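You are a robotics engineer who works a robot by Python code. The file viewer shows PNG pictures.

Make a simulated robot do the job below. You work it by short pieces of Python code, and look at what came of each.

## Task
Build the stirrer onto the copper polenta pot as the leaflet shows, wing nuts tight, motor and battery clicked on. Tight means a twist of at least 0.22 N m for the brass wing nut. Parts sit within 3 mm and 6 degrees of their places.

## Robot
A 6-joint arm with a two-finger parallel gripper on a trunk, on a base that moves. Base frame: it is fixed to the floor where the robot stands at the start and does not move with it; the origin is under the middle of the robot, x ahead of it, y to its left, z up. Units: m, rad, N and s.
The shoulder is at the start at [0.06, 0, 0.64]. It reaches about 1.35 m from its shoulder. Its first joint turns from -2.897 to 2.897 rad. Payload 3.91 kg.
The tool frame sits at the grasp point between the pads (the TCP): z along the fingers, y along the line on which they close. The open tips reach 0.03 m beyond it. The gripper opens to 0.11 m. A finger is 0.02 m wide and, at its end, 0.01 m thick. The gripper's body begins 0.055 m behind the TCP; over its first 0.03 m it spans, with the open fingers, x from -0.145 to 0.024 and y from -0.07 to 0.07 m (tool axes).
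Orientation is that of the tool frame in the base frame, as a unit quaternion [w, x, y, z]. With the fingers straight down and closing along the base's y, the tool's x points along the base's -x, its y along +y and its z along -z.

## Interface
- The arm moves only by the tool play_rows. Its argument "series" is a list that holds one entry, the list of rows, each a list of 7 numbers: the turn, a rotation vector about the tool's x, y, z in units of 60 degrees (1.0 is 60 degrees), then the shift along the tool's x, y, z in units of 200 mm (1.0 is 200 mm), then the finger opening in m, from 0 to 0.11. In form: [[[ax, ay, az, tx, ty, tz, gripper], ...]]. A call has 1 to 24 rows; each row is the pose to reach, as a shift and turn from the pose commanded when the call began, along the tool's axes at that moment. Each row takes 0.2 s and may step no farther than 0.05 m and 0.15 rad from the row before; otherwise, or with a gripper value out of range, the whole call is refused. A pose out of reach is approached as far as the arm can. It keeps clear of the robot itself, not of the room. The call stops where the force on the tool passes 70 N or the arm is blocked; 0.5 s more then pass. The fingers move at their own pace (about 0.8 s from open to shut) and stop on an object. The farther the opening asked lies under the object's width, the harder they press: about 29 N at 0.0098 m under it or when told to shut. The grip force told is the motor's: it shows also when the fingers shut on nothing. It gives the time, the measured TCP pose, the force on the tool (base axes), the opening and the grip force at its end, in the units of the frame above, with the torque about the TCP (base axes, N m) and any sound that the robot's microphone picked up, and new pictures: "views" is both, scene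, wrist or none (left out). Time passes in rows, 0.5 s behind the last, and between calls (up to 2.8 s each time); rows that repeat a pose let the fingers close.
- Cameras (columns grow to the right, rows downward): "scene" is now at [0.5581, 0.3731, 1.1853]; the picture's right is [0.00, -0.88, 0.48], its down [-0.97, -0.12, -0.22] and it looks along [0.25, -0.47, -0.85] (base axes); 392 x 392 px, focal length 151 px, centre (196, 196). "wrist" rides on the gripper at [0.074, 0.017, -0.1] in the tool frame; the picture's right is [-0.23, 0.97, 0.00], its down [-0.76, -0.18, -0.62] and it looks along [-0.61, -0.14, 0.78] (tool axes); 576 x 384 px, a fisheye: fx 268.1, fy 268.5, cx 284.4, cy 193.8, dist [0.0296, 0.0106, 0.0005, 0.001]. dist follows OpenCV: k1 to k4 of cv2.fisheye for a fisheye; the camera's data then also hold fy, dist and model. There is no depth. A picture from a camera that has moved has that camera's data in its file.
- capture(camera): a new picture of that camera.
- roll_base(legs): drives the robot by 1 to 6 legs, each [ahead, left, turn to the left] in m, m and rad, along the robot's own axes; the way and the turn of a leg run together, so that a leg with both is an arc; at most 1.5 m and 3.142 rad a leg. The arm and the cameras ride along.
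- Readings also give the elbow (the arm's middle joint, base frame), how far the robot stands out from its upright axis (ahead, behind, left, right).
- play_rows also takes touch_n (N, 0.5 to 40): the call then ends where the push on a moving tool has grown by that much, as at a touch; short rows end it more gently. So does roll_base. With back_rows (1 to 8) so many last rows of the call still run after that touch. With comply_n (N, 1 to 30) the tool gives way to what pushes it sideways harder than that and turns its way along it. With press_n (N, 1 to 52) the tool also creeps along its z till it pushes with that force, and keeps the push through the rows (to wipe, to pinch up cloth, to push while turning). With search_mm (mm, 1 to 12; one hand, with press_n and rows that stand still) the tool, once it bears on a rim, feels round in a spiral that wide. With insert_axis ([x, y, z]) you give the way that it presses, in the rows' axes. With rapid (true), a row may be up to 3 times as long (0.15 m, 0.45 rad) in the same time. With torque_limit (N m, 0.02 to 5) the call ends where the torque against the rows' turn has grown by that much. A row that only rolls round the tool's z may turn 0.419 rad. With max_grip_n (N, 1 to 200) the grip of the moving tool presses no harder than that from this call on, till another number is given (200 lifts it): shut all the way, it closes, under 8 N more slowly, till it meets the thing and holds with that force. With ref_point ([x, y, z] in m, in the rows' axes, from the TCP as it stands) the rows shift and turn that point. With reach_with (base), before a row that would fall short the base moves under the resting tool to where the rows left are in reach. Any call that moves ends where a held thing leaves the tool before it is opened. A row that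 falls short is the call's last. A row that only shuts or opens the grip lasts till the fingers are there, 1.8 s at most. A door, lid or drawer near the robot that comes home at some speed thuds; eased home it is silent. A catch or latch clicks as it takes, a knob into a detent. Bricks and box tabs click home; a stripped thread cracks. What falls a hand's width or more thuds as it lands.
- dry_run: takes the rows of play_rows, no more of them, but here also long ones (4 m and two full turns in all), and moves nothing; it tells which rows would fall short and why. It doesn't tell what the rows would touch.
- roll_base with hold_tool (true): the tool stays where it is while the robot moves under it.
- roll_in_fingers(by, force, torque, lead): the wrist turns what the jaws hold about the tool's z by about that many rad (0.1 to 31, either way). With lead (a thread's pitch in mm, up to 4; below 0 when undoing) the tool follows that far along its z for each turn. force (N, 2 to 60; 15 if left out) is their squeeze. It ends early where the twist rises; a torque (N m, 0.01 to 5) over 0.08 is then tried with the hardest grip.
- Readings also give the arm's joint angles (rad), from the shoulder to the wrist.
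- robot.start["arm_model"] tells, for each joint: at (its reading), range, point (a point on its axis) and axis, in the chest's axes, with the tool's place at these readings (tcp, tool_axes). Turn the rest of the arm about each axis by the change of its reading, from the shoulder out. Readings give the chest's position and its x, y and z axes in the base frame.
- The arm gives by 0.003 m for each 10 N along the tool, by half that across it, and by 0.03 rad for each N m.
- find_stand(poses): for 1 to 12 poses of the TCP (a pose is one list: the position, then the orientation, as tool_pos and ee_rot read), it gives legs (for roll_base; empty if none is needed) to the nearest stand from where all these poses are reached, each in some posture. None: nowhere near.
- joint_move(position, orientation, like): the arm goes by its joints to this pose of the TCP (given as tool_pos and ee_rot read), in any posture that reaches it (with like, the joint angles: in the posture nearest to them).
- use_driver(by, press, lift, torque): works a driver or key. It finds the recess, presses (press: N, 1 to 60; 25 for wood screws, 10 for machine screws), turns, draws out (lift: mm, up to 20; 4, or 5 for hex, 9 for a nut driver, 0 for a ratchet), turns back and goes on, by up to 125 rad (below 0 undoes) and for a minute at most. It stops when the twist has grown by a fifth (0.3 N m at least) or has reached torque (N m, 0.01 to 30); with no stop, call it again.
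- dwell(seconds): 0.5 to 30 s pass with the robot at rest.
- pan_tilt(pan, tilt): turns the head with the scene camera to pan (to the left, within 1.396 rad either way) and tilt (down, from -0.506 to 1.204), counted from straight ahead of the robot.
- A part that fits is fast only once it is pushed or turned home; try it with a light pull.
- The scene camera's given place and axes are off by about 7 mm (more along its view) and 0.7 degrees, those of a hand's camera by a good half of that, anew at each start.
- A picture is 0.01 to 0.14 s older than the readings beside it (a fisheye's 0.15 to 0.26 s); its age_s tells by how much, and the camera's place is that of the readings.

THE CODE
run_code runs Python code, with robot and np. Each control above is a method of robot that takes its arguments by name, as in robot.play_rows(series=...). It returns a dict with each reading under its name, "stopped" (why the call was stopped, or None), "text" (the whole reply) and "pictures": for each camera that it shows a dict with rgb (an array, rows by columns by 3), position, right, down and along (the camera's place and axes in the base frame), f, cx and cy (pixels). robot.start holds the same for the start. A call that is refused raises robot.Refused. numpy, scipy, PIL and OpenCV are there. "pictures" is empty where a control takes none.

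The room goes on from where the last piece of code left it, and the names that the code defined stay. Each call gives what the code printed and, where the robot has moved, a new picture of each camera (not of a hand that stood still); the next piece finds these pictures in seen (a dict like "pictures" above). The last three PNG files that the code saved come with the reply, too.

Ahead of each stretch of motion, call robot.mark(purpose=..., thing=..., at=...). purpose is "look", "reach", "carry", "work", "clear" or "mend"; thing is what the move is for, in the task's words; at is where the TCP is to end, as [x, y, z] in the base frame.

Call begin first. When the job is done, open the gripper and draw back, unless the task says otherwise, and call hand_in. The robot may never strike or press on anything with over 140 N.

Request:
begin()

```text
The code runs in /workdir/runs/start0.
time_s: 0.0
tool_pos: [0.4243, 0.416, 1.1337]
ee_rot: [0.0, 0.001, 1.0, -0.001]
ft_force: [-0.5, 0.0, -0.3]
torque: [0.02, -0.01, 0.01]
width: 0.11
grip_force: 0.1
joint angles: [-0.853, -0.059, 0.0, 1.52, -0.002, 1.679, 0.852]
elbow: [0.0666, 0.0069, 1.233]
robot x, y, heading: [0.0003, 0.0028, 0.001]
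stands out: [0.571, 0.305, 0.486, 0.305]
chest position: [0.0617, 0.0008, 0.6397]
chest axes: [[1.0, 0.0, -0.0021], [0.0, 1.0, -0.0013], [0.0021, 0.0013, 1.0]]
head pan, tilt: [-0.503, -0.251]
at 0 s; pictures: scene, wrist
```

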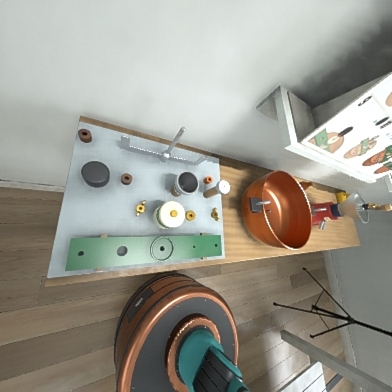

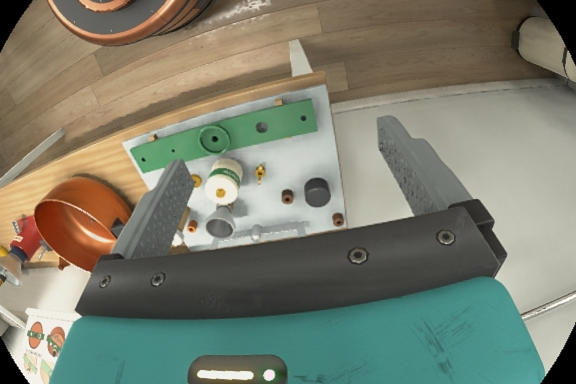

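```python
import numpy as np, cv2
from PIL import Image
s=robot.start
for k,v in s.items():
    if k!='pictures': print(k, ':', v)
for c,p in s['pictures'].items():
    print(c,{k:(v if k!='rgb' else v.shape) for k,v in p.items()})
def up(p,name,box=None,sc=3):
    im=p['rgb'] if isinstance(p,dict) else p
    if box: im=im[box[1]:box[3],box[0]:box[2]]
    im=cv2.resize(np.ascontiguousarray(im),None,fx=sc,fy=sc,interpolation=cv2.INTER_CUBIC)
    Image.fromarray(im).save(name)
up(s['pictures']['scene'],'a.png',sc=3)
up(s['pictures']['wrist'],'b.png',sc=2.5)
print([m for m in dir(robot) if not m.startswith('_')])
```

```text
stopped : None
text : time_s: 0.0
tool_pos: [0.4243, 0.416, 1.1337]
ee_rot: [0.0, 0.001, 1.0, -0.001]
ft_force: [-0.5, 0.0, -0.3]
torque: [0.02, -0.01, 0.01]
width: 0.11
grip_force: 0.1
joint angles: [-0.853, -0.059, 0.0, 1.52, -0.002, 1.679, 0.852]
elbow: [0.0666, 0.0069, 1.233]
robot x, y, heading: [0.0003, 0.0028, 0.001]
stands out: [0.571, 0.305, 0.486, 0.305]
chest position: [0.0617, 0.0008, 0.6397]
chest axes: [[1.0, 0.0, -0.0021], [0.0, 1.0, -0.0013], [0.0021, 0.0013, 1.0]]
head pan, tilt: [-0.503, -0.251]
time_s : 0.0
tool_pos : [0.4243, 0.416, 1.1337]
ee_rot : [0.0, 0.001, 1.0, -0.001]
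ft_force : [-0.5, 0.0, -0.3]
torque : [0.02, -0.01, 0.01]
width : 0.11
grip_force : 0.1
joint angles : [-0.853, -0.059, 0.0, 1.52, -0.002, 1.679, 0.852]
elbow : [0.0666, 0.0069, 1.233]
robot x, y, heading : [0.0003, 0.0028, 0.001]
stands out : [0.571, 0.305, 0.486, 0.305]
chest position : [0.0617, 0.0008, 0.6397]
chest axes : [[1.0, 0.0, -0.0021], [0.0, 1.0, -0.0013], [0.0021, 0.0013, 1.0]]
head pan, tilt : [-0.503, -0.251]
arm_model : {'at': [-0.85277, -0.05917, 0.0, 1.52053, -0.00087, 1.67936, 0.85242], 'range': [[-2.86234, 2.86234], [-1.46608, 2.05949], [0.0, 0.0], [0.03491, 2.56563], [-2.86234, 2.86234], [-2.00713, 2.00713], [-3.00197, 3.00197]], 'point': [[-0.001, -0.0006, -0.1494], [-0.0014, -0.0008, 0.0006], [-0.0087, -0.009, 0.1782], [0.0047, 0.0067, 0.5952], [0.1157, 0.1339, 0.6607], [0.359, 0.4124, 0.7022], [0.3592, 0.4125, 0.6322]], 'axis': [[0.0021, 0.0013, -1.0], [-0.7531, 0.6579, -0.0007], [0.0, 0.0, 0.0], [-0.7531, 0.6579, -0.0007], [0.6537, 0.7484, 0.1117], [-0.753, 0.658, -0.0016], [0.0034, 0.0015, -1.0]], 'slides': [False, False, False, False, False, False, False], 'tcp': [0.3597, 0.4127, 0.4972], 'tool_axes': [[-1.0, -0.0001, -0.0034], [-0.0002, 1.0, 0.0015], [0.0034, 0.0015, -1.0]]}
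scene {'position': array([0.5581, 0.3731, 1.1853]), 'right': array([ 5.000e-04, -8.761e-01,  4.820e-01]), 'down': array([-0.9687, -0.1201, -0.2173]), 'along': array([ 0.2483, -0.4668, -0.8488]), 'f': 151.1, 'cx': 196.0, 'cy': 196.0, 'age_s': 0.023, 'rgb': (392, 392, 3)}
wrist {'position': array([0.35  , 0.4332, 1.2343]), 'right': array([ 0.2263,  0.9741, -0.0016]), 'down': array([ 0.7626, -0.1761,  0.6225]), 'along': array([ 0.606 , -0.142 , -0.7827]), 'f': 268.1, 'cx': 284.4, 'cy': 193.8, 'fy': 268.5, 'dist': array([0.0296, 0.0106, 0.0005, 0.001 ]), 'model': 'fisheye', 'age_s': 0.253, 'rgb': (384, 576, 3)}
['Refused', 'start']
at 0 s; pictures: a.png, b.png
```

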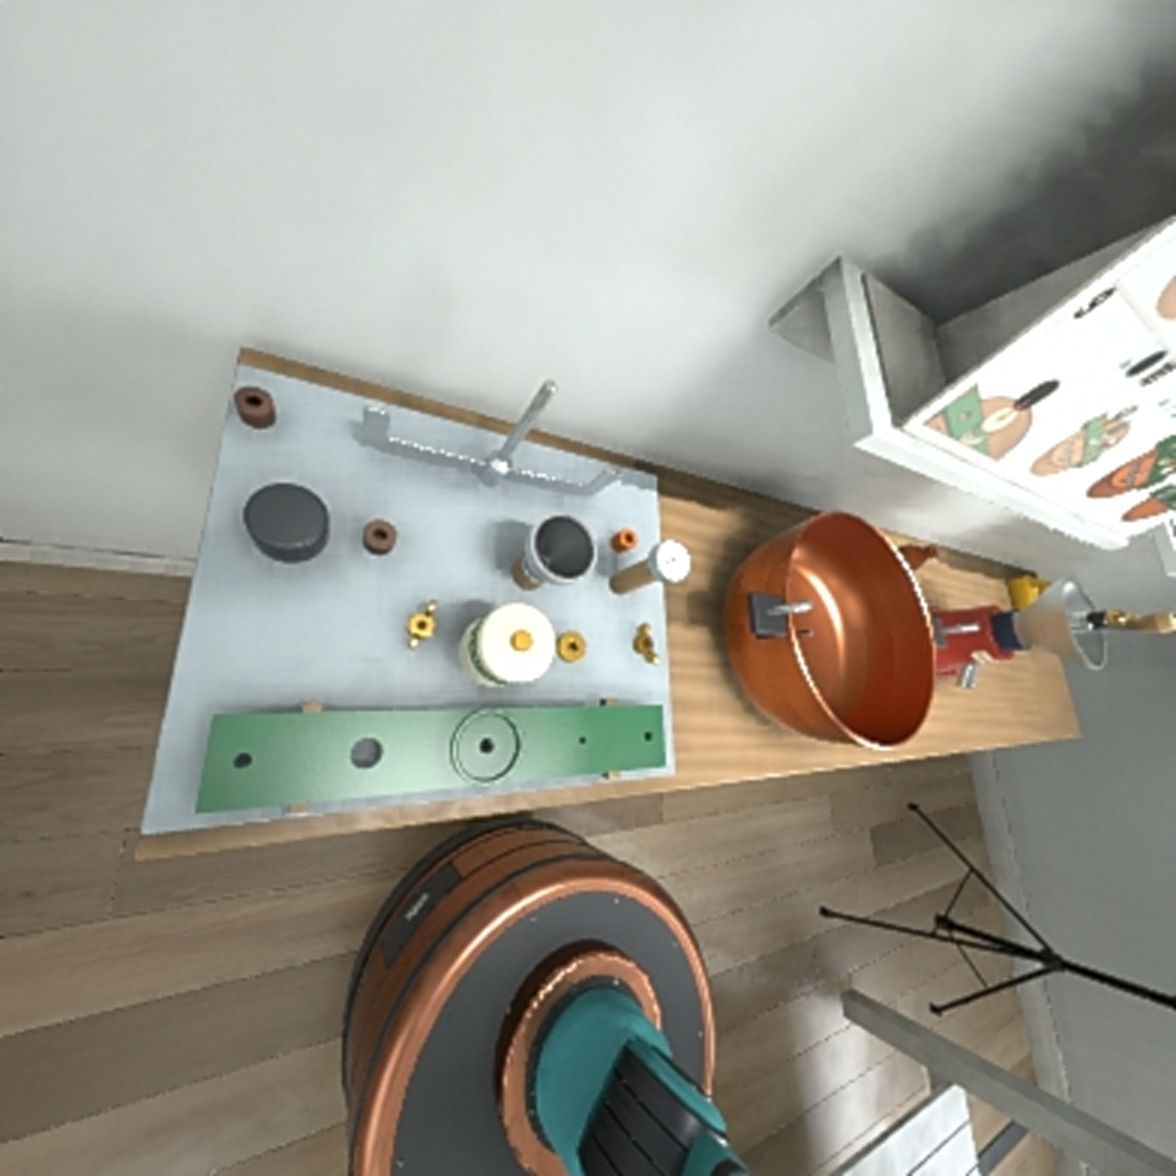

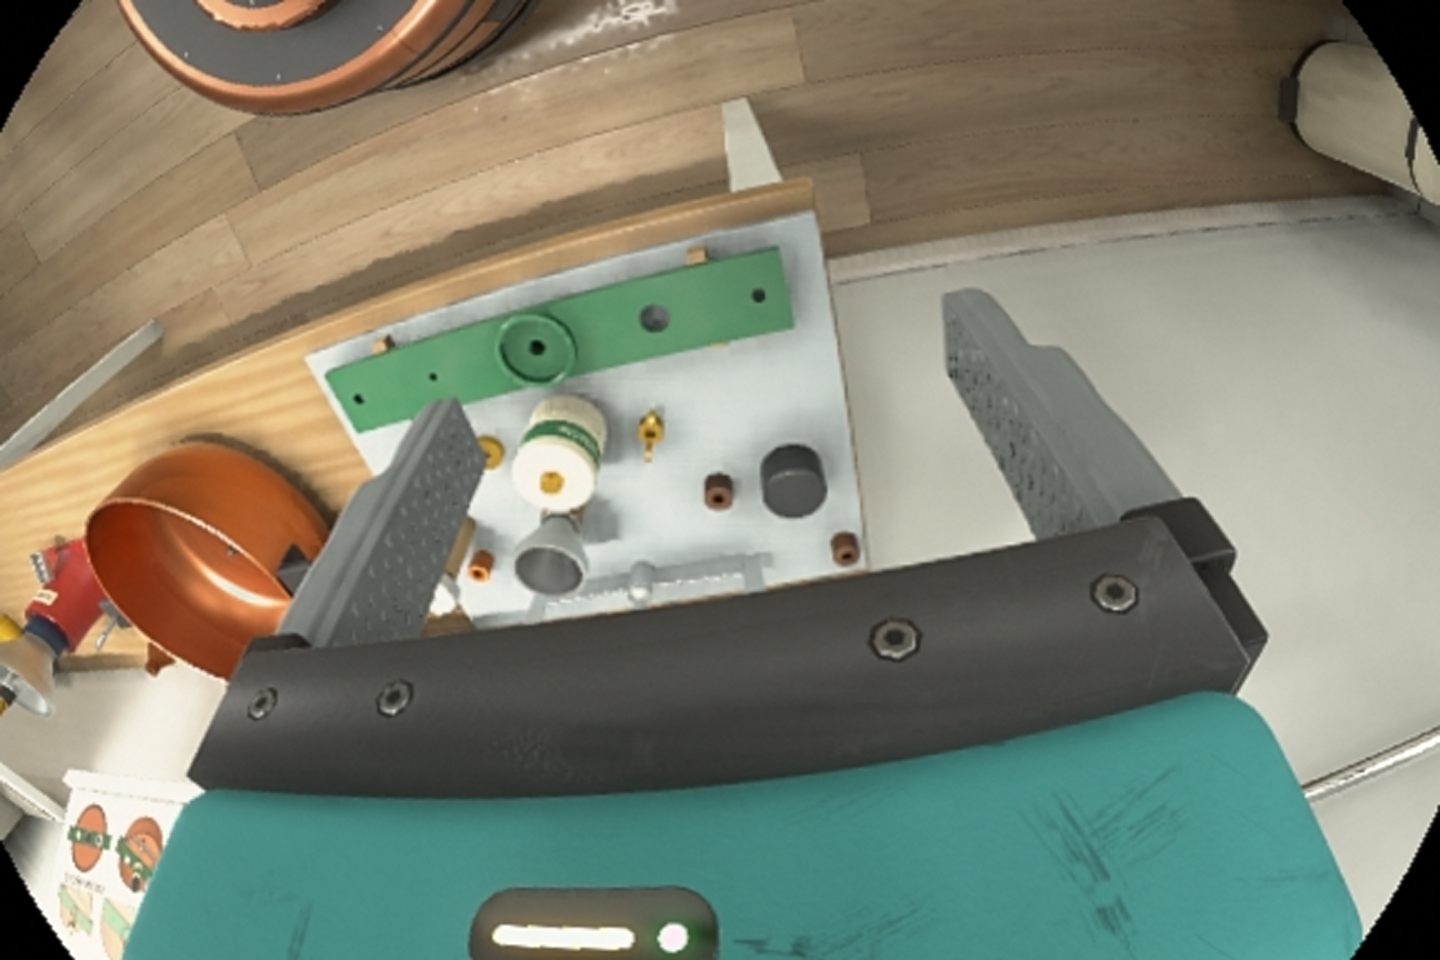

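```python
from scipy.spatial.transform import Rotation as Rot
np.set_printoptions(precision=4,suppress=True,linewidth=150)
def ray(p,u,v):
    if p.get('model')=='fisheye':
        x=(u-p['cx'])/p['f']; y=(v-p['cy'])/p['fy']; td=np.hypot(x,y); k=p['dist']; t=td
        for i in range(20):
            t=t-(t*(1+k[0]*t**2+k[1]*t**4+k[2]*t**6+k[3]*t**8)-td)/(1+3*k[0]*t**2+5*k[1]*t**4+7*k[2]*t**6+9*k[3]*t**8)
        d=np.array([np.sin(t)*x/max(td,1e-9),np.sin(t)*y/max(td,1e-9),np.cos(t)])
    else:
        d=np.array([(u-p['cx'])/p['f'],(v-p['cy'])/p['f'],1.])
    w=d[0]*np.array(p['right'])+d[1]*np.array(p['down'])+d[2]*np.array(p['along'])
    return np.array(p['position']),w/np.linalg.norm(w)
def proj(p,X):
    X=np.asarray(X,float); d=X-np.array(p['position'])
    x=d@np.array(p['right']); y=d@np.array(p['down']); z=d@np.array(p['along'])
    if p.get('model')=='fisheye':
        r=np.hypot(x,y); t=np.arctan2(r,z); k=p['dist']; td=t*(1+k[0]*t**2+k[1]*t**4+k[2]*t**6+k[3]*t**8)
        return np.stack([p['cx']+p['f']*td*x/np.maximum(r,1e-9),p['cy']+p['fy']*td*y/np.maximum(r,1e-9)],-1)
    return np.stack([p['cx']+p['f']*x/z,p['cy']+p['f']*y/z],-1)
def onz(p,u,v,z):
    o,d=ray(p,u,v); return o+d*(z-o[2])/d[2]
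def tri(obs):
    A=np.zeros((3,3));b=np.zeros(3);R=[]
    for p,u,v in obs:
        o,d=ray(p,u,v);M=np.eye(3)-np.outer(d,d);A+=M;b+=M@o;R.append((o,M))
    X=np.linalg.solve(A,b)
    return X,[round(float(np.linalg.norm(M@(X-o))*1000),1) for o,M in R]
S0=s['pictures']['scene'];W0=s['pictures']['wrist']
pts={'holeL':((242,760),(758,296)),'holeBig':((367,752),(654,318)),'holeC':((486,746),(537,347)),'holeS':((582,740),(433,377)),'holeR':((648,736),(358,399)),
'motortop':((521,640),(551,483)),'brown1':((380,534),(718,498)),'brown2':((254,401),(846,555)),'wing':((421,625),(651,434)),'orange':((627,539),(479,572)),'matcorner':((141,833),(813,211)),'matc2':((675,773),(305,357))}
for k,(a,b) in pts.items():
    print(k,*tri([(S0,(a[0]+.5)/3-.5,(a[1]+.5)/3-.5),(W0,(b[0]+.5)/2.5-.5,(b[1]+.5)/2.5-.5)]))
robot.mark(purpose="look",thing="leaflet",at=s['tool_pos'])
r=robot.pan_tilt(pan=-1.2,tilt=-0.4)
print(r['text'])
S1=r['pictures']['scene']; print({k:v for k,v in S1.items() if k!='rgb'})
up(S1,'a.png',sc=3)
```

```text
holeL [0.5251 0.4211 0.8124] [2.6, 2.6]
holeBig [0.5262 0.3489 0.8103] [1.9, 1.9]
holeC [0.5267 0.2623 0.8113] [1.1, 1.1]
holeS [0.5282 0.1749 0.8118] [0.2, 0.2]
holeR [0.5292 0.1007 0.8096] [0.4, 0.4]
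motortop [0.6045 0.2569 0.87  ] [0.2, 0.2]
brown1 [0.6882 0.3575 0.8149] [1.6, 1.6]
brown2 [0.7747 0.4523 0.8163] [3.1, 3.1]
wing [0.6203 0.32   0.8079] [1.7, 1.7]
orange [0.7256 0.1234 0.8155] [1.1, 1.1]
matcorner [0.4825 0.4692 0.7832] [2.9, 2.9]
matc2 [0.4893 0.0497 0.7831] [0.7, 0.7]
time_s: 1.5
tool_pos: [0.4244, 0.4161, 1.1333]
ee_rot: [-0.001, 0.001, 1.0, -0.001]
ft_force: [-0.1, 0.0, 1.1]
torque: [-0.03, 0.0, -0.01]
width: 0.11
grip_force: 0.1
joint angles: [-0.853, -0.059, 0.0, 1.52, 0.0, 1.681, 0.852]
elbow: [0.0655, 0.0105, 1.2354]
robot x, y, heading: [0.0003, 0.0028, 0.001]
stands out: [0.582, 0.305, 0.486, 0.305]
chest position: [0.0617, 0.0008, 0.6397]
chest axes: [[1.0, 0.0, -0.0021], [0.0, 1.0, -0.0013], [0.0021, 0.0013, 1.0]]
head pan, tilt: [-1.201, -0.4]
{'position': array([0.571 , 0.3408, 1.2336]), 'right': array([ 0.0017, -0.3594,  0.9332]), 'down': array([-0.9214, -0.3631, -0.1382]), 'along': array([ 0.3885, -0.8596, -0.3318]), 'f': 151.1, 'cx': 196.0, 'cy': 196.0, 'age_s': 0.026}
at 1 s; pictures: scene, wrist, a.png
```

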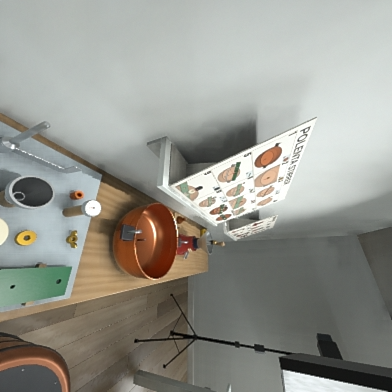

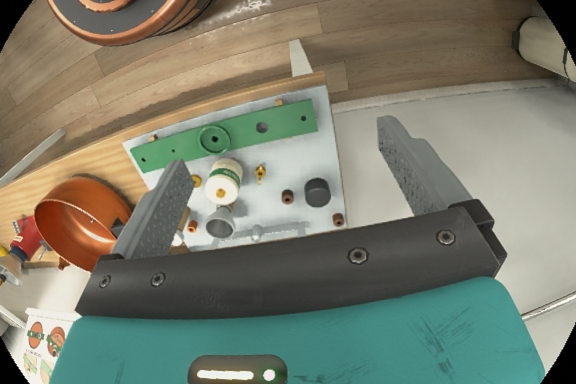

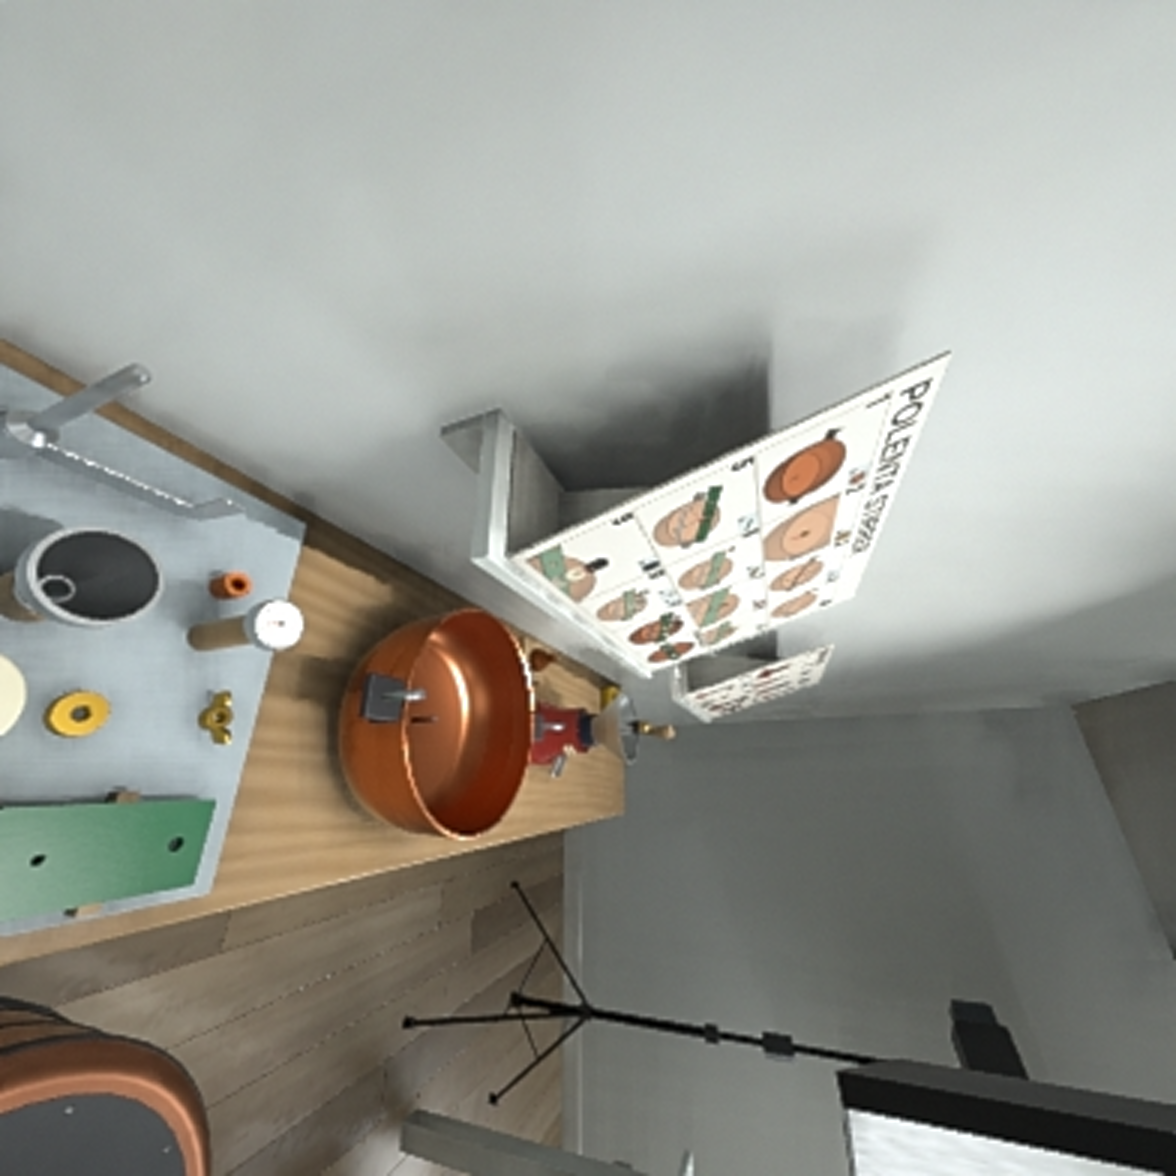

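```python
def o(p,u,v,sc=3,box=(0,0)): return (p,(u+.5)/sc-.5+box[0],(v+.5)/sc-.5+box[1])
print('BL',tri([o(S0,905,427),o(S1,512,556)]))
print('shelf corner',tri([o(S0,858,445),o(S1,472,562)]))
print('shelf wall',tri([o(S0,840,257),o(S1,498,409)]))
print('shelf far corner',tri([o(S0,1115,548),o(S1,648,678),o(W0,66,773,2.5)]))
print('stud L top',tri([o(S0,808,607),o(S1,423,695)]))
print('stud R top',tri([o(S0,976,628),o(S1,564,727),o(W0,100,645,2.5)]))
print('paddle top',tri([o(S0,549,386),o(S1,141,375)]))
print('white top',tri([o(S0,673,561),o(S1,281,624)]))
print('tabl corner',tri([o(S0,657,476),o(S1,305,523)]))
up(S1,'a.png',box=(160,105,330,235),sc=8)
up(S0,'b.png',box=(60,110,240,280),sc=7)
```

```text
BL (array([0.7522, 0.0345, 1.043 ]), [0.5, 0.5])
shelf corner (array([0.7339, 0.07  , 1.0279]), [1.7, 1.7])
shelf wall (array([0.8929, 0.0687, 1.0366]), [1.9, 1.9])
shelf far corner (array([ 0.7324, -0.4013,  1.0479]), [5.0, 6.3, 1.4])
stud L top (array([ 0.6594, -0.0667,  0.879 ]), [1.9, 1.9])
stud R top (array([ 0.6485, -0.3127,  0.934 ]), [4.2, 7.1, 2.9])
paddle top (array([0.813 , 0.2451, 0.8863]), [2.4, 2.4])
white top (array([0.704 , 0.0744, 0.8279]), [1.9, 1.9])
tabl corner (array([0.863 , 0.0172, 0.7339]), [1.4, 1.4])
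at 1 s; pictures: a.png, b.png
```

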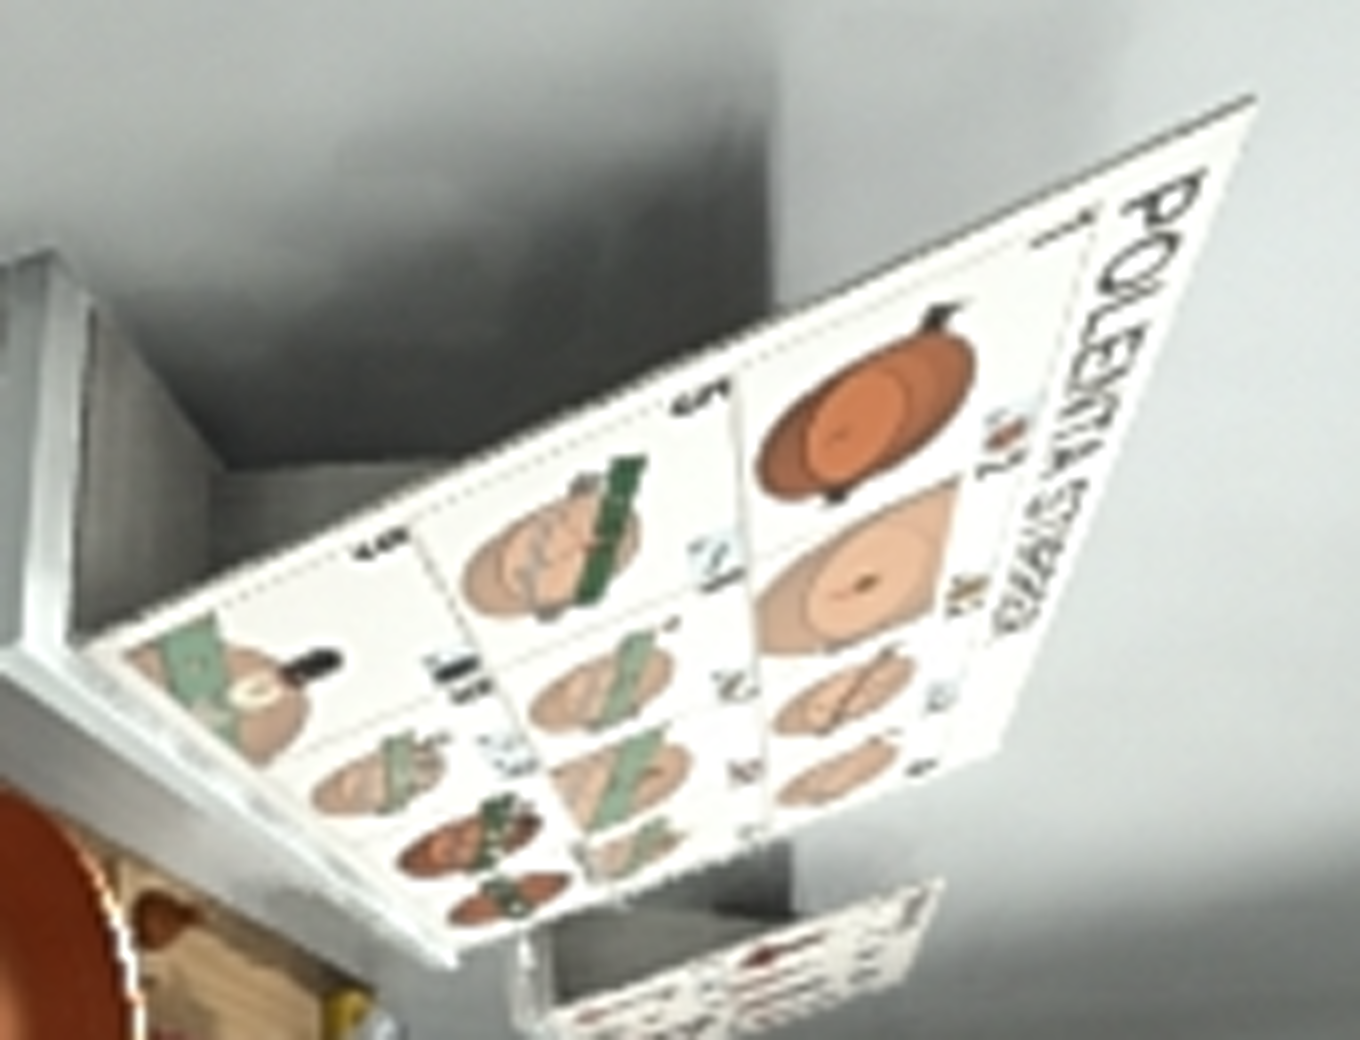

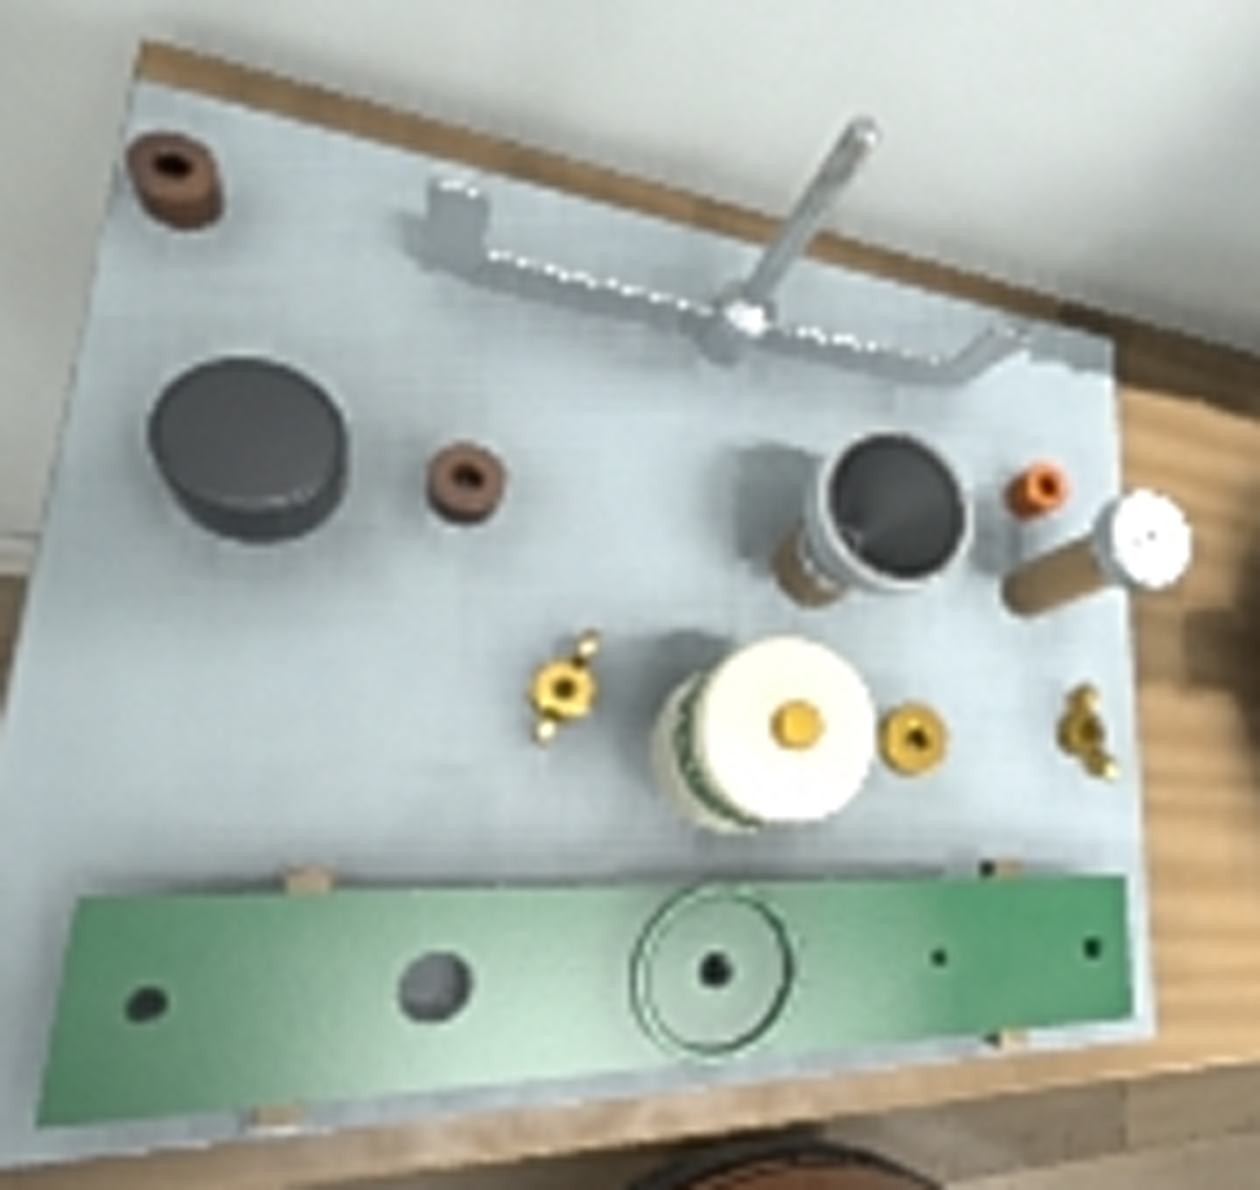

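```python
def onplane(p,u,v,P,n):
    o_,d=ray(p,u,v); return o_+d*((np.array(P)-o_)@n)/(d@n)
b=(160,105)
BL=onplane(*o(S1,82,645,8,b),[0.74,0,0],np.array([1.,0,0]))
BR=onplane(*o(S1,457,950,8,b),[0.74,0,0],np.array([1.,0,0]))
TL=onplane(*o(S1,1256,95,8,b),BL,np.array([0,1.,0]))
TR=onplane(*o(S1,997,752,8,b),BR,np.array([0,1.,0]))
print(BL,BR,TL,TR)
print(tri([o(S0,878,748),o(W0,86,525,2.5)]))
for nm,uv in {'tabl BL':(241,348),'tabl FL':(136,858),'tabl FR':(1081,736),'matBR':(657,476)}.items(): print(nm,onz(*o(S0,*uv),0.783))
def q2R(q): return Rot.from_quat([q[1],q[2],q[3],q[0]])
def R2q(R): q=R.as_quat(); return [q[3],q[0],q[1],q[2]]
R0=q2R([0,0,1,0])
def Rd(yaw=0,pitch=0):
    # yaw (deg): direction in which the head points (0 = +x); pitch: fingers lean toward the head side
    return Rot.from_euler('z',yaw,degrees=True)*Rot.from_euler('y',-pitch,degrees=True)*R0
print(Rd(0,50).as_matrix())
cur={'p':np.array(r['tool_pos']),'R':q2R(r['ee_rot']),'g':0.11}
def mkrow(p,R,g):
    rv=(cur['R'].inv()*R).as_rotvec()/np.radians(60); t=cur['R'].inv().apply(np.array(p)-cur['p'])/0.2
    return [float(x) for x in (*rv,*t,min(max(g,0),0.11))]
def dry(poses):
    return robot.dry_run(series=[[mkrow(p,R,cur['g']) for p,R in poses]])['text']
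print(dry([([0.5,-0.3,1.15],Rd(90))]))
print(dry([([0.5,-0.02,1.15],Rd(-90))]))
print(dry([([0.55,-0.16,1.12],Rd(0,50))]))
```

```text
[0.74   0.0538 1.0536] [ 0.74   -0.4004  1.0594] [0.834  0.0538 1.3795] [ 0.8287 -0.4004  1.3787]
(array([ 0.5121, -0.1435,  0.9099]), [20.6, 20.6])
tabl BL [0.8363 0.4714 0.783 ]
tabl FL [0.4679 0.4661 0.783 ]
tabl FR [ 0.4918 -1.1063  0.783 ]
matBR [0.8309 0.0566 0.783 ]
[[-0.6428  0.      0.766 ]
 [ 0.      1.      0.    ]
 [-0.766   0.     -0.6428]]
every row is in reach
every row is in reach
every row is in reach
at 1 s; pictures: scene, wrist
```

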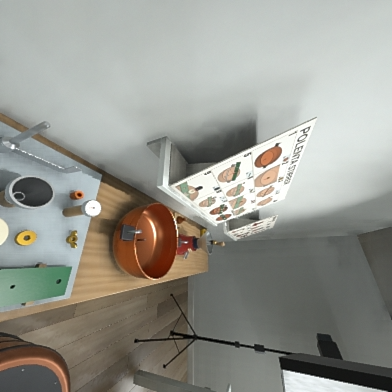

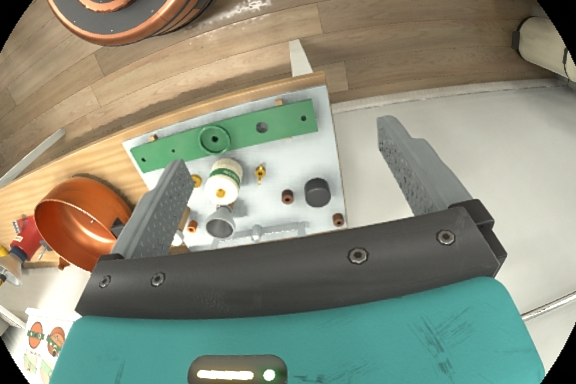

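```python
from scipy.spatial.transform import Slerp
from scipy.ndimage import gaussian_filter1d
LOG=[];PICS=[]
def brief(r):
    print('t',r['time_s'],'pos',r['tool_pos'],'q',r['ee_rot'],'F',r['ft_force'],'T',r['torque'],'w',r['width'],'gf',r['grip_force'],'stop',r['stopped'],'J',r['joint angles'])
    known=('time_s','tool_pos','ee_rot','ft_force','torque:','width','grip_force','joint angles','elbow','robot x','stands out','chest','head pan')
    for l in r['text'].split('\n'):
        if not l.startswith(known): print('   >',l)
def keep(r):
    LOG.append(r)
    for c,p in r.get('pictures',{}).items():
        p['cam']=c;p['tp']=np.array(r['tool_pos']);p['tq']=r['ee_rot'];p['head']=r['head pan, tilt'];PICS.append(p)
def sync(r):
    cur['p']=np.array(r['tool_pos']);cur['R']=q2R(r['ee_rot'])
def plan(wps,v=0.042,w=0.13,blend=0.02):
    # wps: (p,R,g); None keeps the former value. Returns evenly timed poses on a rounded path, eased at both ends
    P=[cur['p']];Rs=[cur['R']];G=[cur['g']]
    for p,R,g in wps:
        P.append(P[-1] if p is None else np.array(p,float));Rs.append(Rs[-1] if R is None else R);G.append(G[-1] if g is None else g)
    L=[max(np.linalg.norm(P[i+1]-P[i])/v,(Rs[i].inv()*Rs[i+1]).magnitude()/w,1e-3) for i in range(len(P)-1)]
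    S=np.r_[0,np.cumsum(L)];N=2001;ss=np.linspace(0,S[-1],N)
    Q=Slerp(S,Rot.concatenate(Rs))(np.clip(ss,0,S[-1])).as_quat()
    for i in range(1,N):
        if Q[i]@Q[i-1]<0:Q[i]*=-1
    A=np.c_[np.array([np.interp(ss,S,np.array(P)[:,k]) for k in range(3)]).T,Q]
    if len(wps)>1 and blend>0:
        sg=min(blend/v/S[-1]*N,N/8)
        B=np.r_[2*A[0]-A[:0:-1],A,2*A[-1]-A[-2::-1]];A=gaussian_filter1d(B,sg,axis=0)[N-1:2*N-1]
    n=int(np.ceil(S[-1]+1.5)) if S[-1]>1.5 else max(int(np.ceil(S[-1])),1)+1
    sp=np.minimum(1,np.minimum((np.arange(n)+1)/2.5,(n-np.arange(n))/2.5));u=np.cumsum(sp)/sp.sum()
    out=[]
    for x in u:
        i=int(round(x*(N-1)));out.append((A[i,:3],Rot.from_quat(A[i,3:]),float(np.interp(x*S[-1],S,G))))
    return out
def play(poses,views='both',quiet=False,**kw):
    for i in range(0,len(poses),24):
        ch=poses[i:i+24];k=dict(kw)
        if i+24>=len(poses) and views: k['views']=views
        r=robot.play_rows(series=[[mkrow(*x) for x in ch]],**k);keep(r)
        if r['stopped'] or 'press_n' in kw or 'comply_n' in kw:
            sync(r);cur['g']=ch[-1][2]
            if r['stopped']: break
        else: cur['p'],cur['R'],cur['g']=np.array(ch[-1][0]),ch[-1][1],ch[-1][2]
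    if not quiet: brief(r)
    return r
def go(*wps,v=0.042,w=0.13,blend=0.02,**kw):
    return play(plan(wps,v,w,blend),**kw)
def head(pan,tilt):
    r=robot.pan_tilt(pan=pan,tilt=tilt);keep(r);return r['pictures']['scene']
def cap(cam,n=1):
    acc=[]
    for i in range(n):
        r=robot.capture(camera=cam);p=r['pictures'][cam];acc.append(p['rgb'].astype(float))
    p['rgb']=np.clip(np.mean(acc,0)+.5,0,255).astype(np.uint8);p['cam']=cam
    L=LOG[-1];p['tp']=np.array(L['tool_pos']);p['tq']=L['ee_rot'];p['head']=L['head pan, tilt']
    return p
for p,rr in ((S0,s),(W0,s),(S1,r)):
    p['tp']=np.array(rr['tool_pos']);p['tq']=rr['ee_rot'];p['head']=rr['head pan, tilt'];p['cam']='wrist' if p is W0 else 'scene'
cur={'p':np.array(s['tool_pos']),'R':R0,'g':0.11}
robot.mark(purpose="look",thing="leaflet",at=[0.51,-0.173,1.14])
r=go(([0.51,-0.173,1.14],Rd(0,37),None),views='wrist')
W1=r['pictures']['wrist']
S2=head(0,-0.5)
print(S2['position'],S2['along'])
up(S2,'a.png',sc=3.5)
```

```text
t 5.8 pos [0.5094, -0.1745, 1.1405] q [0.317, 0.001, 0.949, 0.0] F [-0.2, 0.5, -0.4] T [-0.02, 0.01, 0.02] w 0.11 gf 0.0 stop None J [0.494, -0.372, 0.0, 1.85, 0.325, 1.1, -0.555]
   > joints allow a turn about the tool's z of: [3.491, -2.443]
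[ 0.5984 -0.1751  1.2777] [ 0.9092 -0.0029 -0.4163]
at 8 s; pictures: scene, wrist, a.png
```

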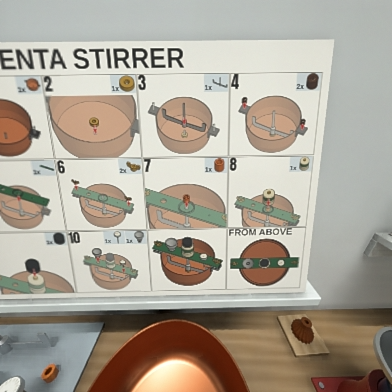

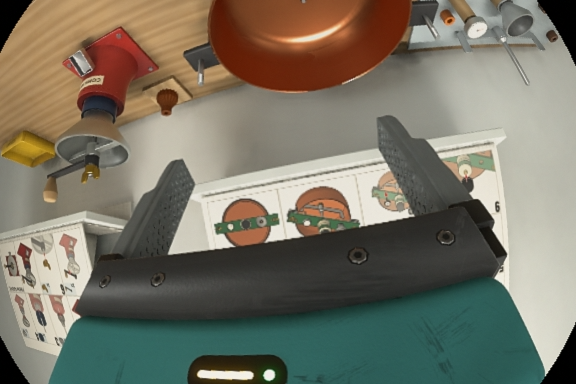

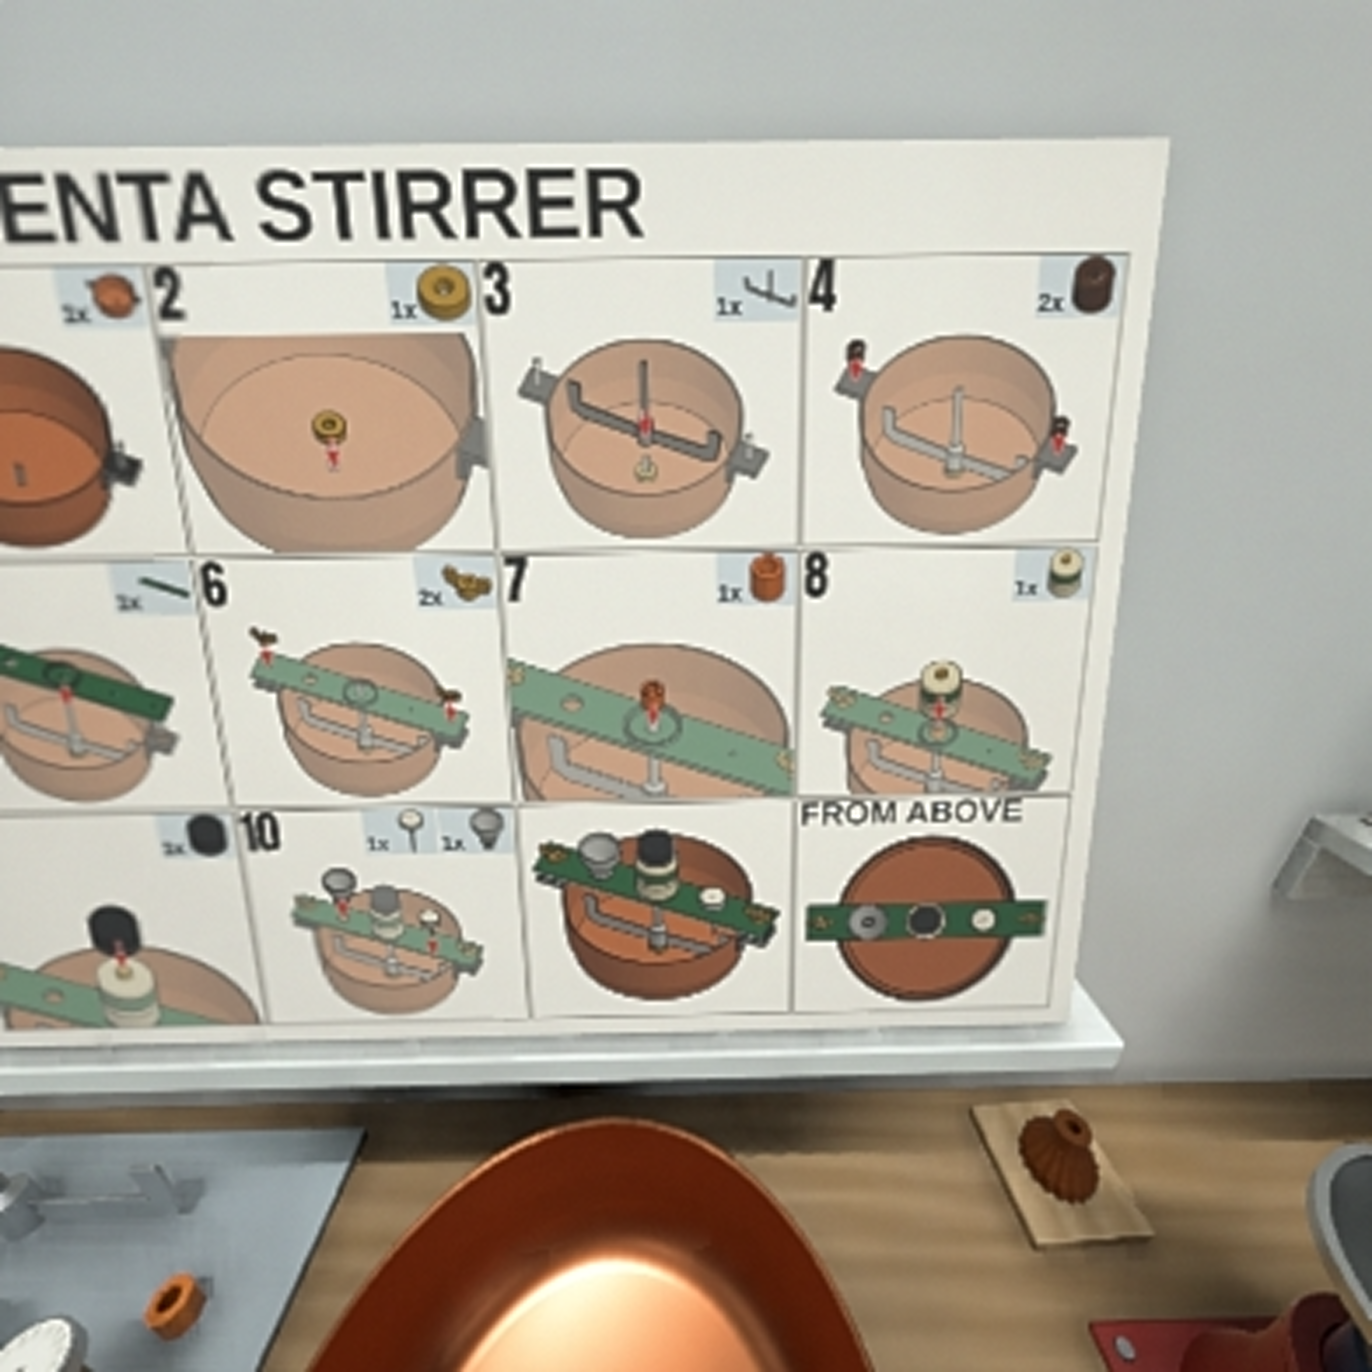

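```python
S2=cap('scene',8);W1=cap('wrist',6)
up(S2,'a.png',box=(130,150,320,300),sc=7)
up(S2,'b.png',box=(0,150,150,300),sc=8)
up(W1,'c.png',sc=2.6)
```

```text
at 8 s; pictures: a.png, b.png, c.png
```

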